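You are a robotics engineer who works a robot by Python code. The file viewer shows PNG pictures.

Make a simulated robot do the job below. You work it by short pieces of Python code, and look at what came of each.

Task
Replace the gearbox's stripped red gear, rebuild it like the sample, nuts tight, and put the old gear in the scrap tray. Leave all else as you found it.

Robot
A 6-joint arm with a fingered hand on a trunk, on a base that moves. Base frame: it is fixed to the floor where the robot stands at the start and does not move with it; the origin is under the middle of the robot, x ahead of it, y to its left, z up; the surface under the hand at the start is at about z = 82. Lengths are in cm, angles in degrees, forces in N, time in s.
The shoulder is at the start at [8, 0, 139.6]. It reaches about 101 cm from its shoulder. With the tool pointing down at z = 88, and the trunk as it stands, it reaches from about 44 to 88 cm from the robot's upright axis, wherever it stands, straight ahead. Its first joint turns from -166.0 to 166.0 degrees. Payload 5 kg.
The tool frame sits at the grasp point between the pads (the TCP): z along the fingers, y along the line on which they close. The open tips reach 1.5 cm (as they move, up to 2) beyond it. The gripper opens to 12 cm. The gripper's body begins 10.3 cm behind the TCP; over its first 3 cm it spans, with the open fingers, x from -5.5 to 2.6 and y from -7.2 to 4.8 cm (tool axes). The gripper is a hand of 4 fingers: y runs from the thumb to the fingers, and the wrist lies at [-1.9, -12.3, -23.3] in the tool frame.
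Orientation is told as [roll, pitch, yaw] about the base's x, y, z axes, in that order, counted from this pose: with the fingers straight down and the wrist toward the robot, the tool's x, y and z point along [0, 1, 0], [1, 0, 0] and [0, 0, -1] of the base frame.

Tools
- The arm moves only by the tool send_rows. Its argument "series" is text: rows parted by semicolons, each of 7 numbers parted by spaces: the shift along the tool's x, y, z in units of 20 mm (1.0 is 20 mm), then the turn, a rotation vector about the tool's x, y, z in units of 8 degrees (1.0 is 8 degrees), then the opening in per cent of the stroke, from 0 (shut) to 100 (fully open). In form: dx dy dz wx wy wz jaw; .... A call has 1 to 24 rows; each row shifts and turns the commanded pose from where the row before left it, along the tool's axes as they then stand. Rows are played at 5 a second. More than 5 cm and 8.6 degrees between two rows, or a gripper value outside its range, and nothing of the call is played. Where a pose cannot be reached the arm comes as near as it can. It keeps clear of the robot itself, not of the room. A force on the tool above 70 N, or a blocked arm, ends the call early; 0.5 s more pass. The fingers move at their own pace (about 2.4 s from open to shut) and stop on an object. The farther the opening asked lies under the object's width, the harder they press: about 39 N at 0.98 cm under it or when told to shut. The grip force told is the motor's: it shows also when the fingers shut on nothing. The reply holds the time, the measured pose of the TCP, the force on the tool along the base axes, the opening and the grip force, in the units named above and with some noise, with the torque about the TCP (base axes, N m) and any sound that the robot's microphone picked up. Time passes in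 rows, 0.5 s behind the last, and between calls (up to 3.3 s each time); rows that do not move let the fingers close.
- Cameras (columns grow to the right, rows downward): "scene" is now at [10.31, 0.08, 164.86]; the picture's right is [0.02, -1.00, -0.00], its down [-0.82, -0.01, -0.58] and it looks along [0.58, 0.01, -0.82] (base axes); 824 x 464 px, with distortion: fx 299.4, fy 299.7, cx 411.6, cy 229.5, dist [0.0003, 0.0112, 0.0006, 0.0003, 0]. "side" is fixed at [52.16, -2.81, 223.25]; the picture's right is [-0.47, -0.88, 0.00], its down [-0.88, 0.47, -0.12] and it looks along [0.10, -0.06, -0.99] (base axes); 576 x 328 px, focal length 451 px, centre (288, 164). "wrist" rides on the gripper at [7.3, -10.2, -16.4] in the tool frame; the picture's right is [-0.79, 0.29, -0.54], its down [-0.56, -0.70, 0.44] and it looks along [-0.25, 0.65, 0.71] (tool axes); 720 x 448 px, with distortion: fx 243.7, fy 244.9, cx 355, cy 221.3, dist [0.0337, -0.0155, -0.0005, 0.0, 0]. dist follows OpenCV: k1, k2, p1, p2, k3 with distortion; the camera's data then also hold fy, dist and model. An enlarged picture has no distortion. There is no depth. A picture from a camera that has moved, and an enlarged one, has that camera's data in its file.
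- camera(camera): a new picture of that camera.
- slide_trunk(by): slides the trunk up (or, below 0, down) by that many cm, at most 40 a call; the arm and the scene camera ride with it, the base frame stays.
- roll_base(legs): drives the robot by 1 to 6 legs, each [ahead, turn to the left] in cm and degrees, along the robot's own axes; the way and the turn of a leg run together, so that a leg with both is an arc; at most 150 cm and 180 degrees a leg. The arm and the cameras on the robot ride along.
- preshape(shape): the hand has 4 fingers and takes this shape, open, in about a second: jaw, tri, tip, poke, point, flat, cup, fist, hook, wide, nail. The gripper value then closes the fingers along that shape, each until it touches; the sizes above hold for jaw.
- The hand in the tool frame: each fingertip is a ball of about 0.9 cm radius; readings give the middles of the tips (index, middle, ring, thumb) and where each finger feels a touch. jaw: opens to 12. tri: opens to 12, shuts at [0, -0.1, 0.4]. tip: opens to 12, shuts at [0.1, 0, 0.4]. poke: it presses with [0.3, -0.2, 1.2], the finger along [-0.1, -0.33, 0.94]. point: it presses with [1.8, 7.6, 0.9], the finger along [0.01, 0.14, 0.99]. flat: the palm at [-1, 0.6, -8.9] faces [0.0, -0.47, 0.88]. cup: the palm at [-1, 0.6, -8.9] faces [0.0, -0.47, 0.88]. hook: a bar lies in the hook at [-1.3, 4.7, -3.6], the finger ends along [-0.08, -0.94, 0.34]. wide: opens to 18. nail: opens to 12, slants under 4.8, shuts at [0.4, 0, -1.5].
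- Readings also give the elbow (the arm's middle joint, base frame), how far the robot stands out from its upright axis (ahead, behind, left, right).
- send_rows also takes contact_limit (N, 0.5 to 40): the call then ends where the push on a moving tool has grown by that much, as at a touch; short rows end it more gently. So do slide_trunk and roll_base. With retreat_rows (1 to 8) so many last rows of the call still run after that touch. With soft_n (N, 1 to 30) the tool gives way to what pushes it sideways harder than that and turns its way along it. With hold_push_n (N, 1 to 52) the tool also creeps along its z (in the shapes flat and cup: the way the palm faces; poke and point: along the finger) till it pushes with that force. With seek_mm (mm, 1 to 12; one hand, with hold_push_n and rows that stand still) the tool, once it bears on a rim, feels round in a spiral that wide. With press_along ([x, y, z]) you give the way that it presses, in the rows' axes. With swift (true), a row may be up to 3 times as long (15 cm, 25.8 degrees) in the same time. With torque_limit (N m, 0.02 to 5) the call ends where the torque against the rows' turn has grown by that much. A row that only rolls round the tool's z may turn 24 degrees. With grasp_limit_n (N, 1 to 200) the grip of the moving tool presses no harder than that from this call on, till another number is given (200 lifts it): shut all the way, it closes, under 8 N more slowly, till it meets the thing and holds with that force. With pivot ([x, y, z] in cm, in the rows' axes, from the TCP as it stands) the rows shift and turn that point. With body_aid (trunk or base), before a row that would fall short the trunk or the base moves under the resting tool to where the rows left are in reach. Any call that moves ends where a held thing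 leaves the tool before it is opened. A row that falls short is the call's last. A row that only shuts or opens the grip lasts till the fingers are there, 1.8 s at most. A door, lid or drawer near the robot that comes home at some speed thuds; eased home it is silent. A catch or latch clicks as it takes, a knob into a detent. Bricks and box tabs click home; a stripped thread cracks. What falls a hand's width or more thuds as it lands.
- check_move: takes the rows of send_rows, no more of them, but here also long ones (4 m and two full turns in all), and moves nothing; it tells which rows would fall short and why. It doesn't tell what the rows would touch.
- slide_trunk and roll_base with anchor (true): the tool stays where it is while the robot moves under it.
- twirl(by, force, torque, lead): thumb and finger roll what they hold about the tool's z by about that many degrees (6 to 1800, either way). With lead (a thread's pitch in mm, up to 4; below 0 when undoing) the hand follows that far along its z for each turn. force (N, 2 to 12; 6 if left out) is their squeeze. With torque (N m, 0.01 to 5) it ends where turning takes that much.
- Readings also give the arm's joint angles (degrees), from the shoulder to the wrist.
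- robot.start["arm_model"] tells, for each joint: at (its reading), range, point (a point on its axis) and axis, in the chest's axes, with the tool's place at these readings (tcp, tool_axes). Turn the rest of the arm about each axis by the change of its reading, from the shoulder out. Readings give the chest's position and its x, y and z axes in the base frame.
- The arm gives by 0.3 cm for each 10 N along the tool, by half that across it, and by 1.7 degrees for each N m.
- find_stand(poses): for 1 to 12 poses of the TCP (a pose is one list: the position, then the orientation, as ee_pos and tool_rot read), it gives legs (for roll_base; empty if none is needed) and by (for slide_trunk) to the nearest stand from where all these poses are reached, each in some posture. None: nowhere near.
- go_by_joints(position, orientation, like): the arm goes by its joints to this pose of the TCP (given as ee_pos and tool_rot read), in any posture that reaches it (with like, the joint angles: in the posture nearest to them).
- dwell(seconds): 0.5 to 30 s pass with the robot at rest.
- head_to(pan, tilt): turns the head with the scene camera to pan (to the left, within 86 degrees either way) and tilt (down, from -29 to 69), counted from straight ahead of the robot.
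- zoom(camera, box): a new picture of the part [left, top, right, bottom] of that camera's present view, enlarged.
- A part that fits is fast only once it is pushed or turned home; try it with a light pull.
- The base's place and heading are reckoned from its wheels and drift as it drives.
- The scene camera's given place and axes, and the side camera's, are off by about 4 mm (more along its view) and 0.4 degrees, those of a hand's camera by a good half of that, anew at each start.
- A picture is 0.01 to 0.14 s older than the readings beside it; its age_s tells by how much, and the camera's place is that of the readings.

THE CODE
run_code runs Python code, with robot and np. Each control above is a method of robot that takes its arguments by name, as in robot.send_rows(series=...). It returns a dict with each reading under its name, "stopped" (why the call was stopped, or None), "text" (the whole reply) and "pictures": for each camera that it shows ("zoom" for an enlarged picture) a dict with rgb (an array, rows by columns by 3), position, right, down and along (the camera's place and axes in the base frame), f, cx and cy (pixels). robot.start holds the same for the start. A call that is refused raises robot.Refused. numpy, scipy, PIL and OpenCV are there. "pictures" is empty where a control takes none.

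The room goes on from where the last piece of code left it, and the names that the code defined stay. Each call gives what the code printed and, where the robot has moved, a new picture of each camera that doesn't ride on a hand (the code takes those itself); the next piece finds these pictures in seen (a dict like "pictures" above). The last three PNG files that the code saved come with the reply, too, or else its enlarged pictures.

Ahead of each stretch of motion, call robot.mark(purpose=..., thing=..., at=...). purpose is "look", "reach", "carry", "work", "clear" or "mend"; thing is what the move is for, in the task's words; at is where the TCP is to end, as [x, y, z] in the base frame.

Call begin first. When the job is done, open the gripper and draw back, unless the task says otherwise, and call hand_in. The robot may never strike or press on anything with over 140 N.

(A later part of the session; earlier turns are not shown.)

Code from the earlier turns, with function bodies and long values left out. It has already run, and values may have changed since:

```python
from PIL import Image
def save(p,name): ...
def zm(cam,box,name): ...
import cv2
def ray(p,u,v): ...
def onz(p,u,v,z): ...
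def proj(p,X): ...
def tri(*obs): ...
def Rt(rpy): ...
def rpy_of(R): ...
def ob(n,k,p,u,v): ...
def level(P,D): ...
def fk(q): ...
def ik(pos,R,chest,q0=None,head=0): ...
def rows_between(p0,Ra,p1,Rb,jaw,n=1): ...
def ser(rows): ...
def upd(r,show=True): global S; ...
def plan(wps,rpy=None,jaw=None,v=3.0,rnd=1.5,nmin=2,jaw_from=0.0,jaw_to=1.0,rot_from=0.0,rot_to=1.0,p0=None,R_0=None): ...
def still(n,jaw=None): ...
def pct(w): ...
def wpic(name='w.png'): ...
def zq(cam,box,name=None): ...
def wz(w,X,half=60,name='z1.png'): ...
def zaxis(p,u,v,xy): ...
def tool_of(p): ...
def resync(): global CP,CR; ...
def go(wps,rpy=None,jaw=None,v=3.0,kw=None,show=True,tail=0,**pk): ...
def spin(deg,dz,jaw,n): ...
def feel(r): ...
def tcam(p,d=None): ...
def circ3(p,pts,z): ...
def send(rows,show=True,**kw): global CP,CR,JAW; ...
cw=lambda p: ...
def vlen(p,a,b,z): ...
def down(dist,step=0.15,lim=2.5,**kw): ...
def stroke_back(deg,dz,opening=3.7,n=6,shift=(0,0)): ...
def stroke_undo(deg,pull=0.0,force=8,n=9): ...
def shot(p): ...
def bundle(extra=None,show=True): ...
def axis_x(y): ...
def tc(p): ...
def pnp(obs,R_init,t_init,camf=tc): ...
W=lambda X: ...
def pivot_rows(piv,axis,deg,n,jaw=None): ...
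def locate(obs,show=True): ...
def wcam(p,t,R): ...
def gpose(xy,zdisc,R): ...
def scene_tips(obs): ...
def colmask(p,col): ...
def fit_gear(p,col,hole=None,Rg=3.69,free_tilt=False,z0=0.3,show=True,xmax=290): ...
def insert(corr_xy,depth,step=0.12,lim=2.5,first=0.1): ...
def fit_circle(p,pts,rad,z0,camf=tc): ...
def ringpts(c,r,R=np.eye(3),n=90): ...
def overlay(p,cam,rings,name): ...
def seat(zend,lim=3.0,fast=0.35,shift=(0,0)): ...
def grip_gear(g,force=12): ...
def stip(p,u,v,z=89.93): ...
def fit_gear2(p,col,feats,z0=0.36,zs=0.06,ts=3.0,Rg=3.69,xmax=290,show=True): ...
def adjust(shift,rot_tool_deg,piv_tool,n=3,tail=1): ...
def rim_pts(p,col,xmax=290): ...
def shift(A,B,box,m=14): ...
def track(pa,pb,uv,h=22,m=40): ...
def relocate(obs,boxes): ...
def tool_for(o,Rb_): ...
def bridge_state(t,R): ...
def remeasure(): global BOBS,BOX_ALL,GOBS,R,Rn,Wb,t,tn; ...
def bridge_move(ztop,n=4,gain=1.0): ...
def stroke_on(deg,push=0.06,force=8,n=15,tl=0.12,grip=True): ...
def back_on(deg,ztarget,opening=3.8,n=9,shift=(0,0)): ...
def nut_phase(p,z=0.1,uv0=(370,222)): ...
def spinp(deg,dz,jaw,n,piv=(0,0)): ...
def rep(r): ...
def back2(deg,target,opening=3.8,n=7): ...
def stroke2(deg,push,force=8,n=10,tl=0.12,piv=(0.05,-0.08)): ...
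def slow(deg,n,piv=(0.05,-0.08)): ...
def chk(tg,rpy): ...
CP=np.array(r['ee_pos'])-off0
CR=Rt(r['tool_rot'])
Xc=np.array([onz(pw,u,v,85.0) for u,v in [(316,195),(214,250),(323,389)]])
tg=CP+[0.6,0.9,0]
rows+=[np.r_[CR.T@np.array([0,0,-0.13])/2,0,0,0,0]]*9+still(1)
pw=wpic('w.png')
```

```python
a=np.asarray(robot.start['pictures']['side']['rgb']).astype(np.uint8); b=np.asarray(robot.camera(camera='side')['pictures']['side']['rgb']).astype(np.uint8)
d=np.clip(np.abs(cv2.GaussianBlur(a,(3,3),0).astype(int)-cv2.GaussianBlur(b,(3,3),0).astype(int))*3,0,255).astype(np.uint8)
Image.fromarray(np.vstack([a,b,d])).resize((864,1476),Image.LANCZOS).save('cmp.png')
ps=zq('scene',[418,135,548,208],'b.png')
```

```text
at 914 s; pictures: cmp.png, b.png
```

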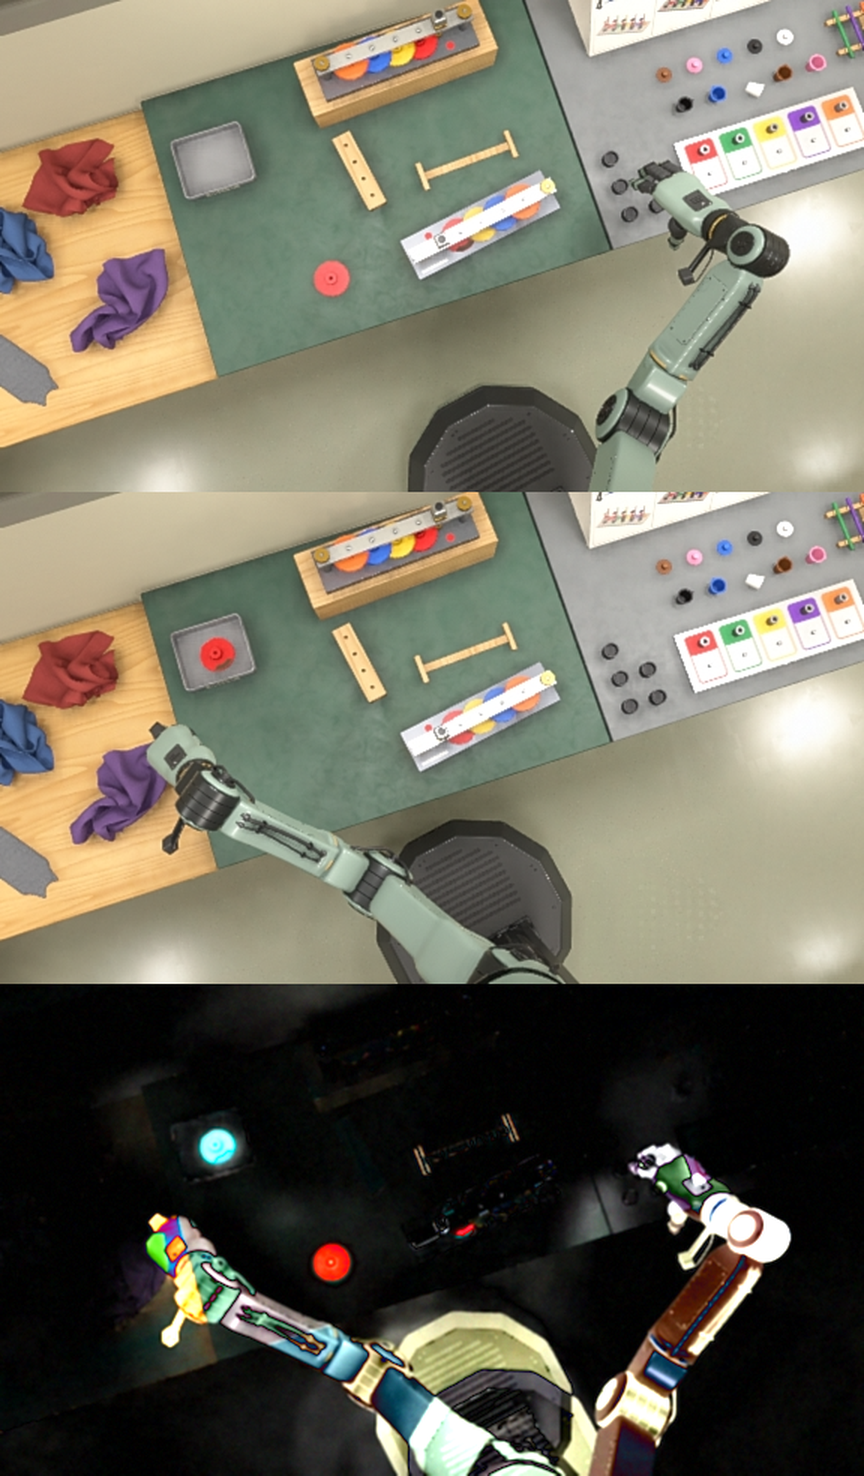

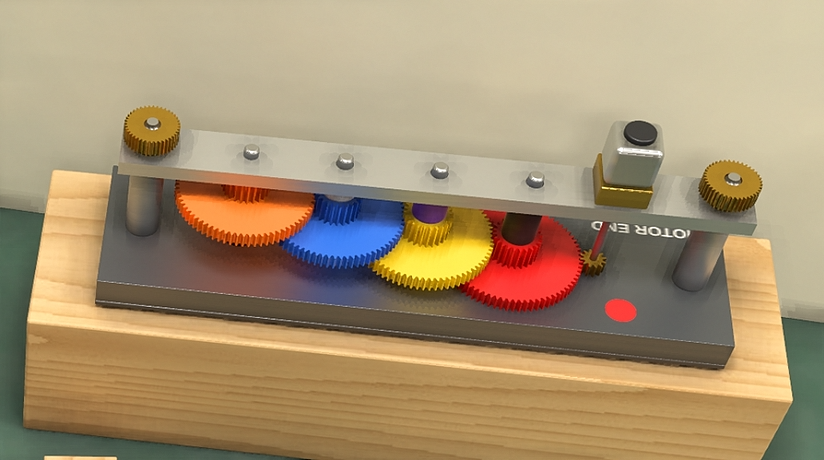

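Request:
hand_in()

```text
Handed in.
```

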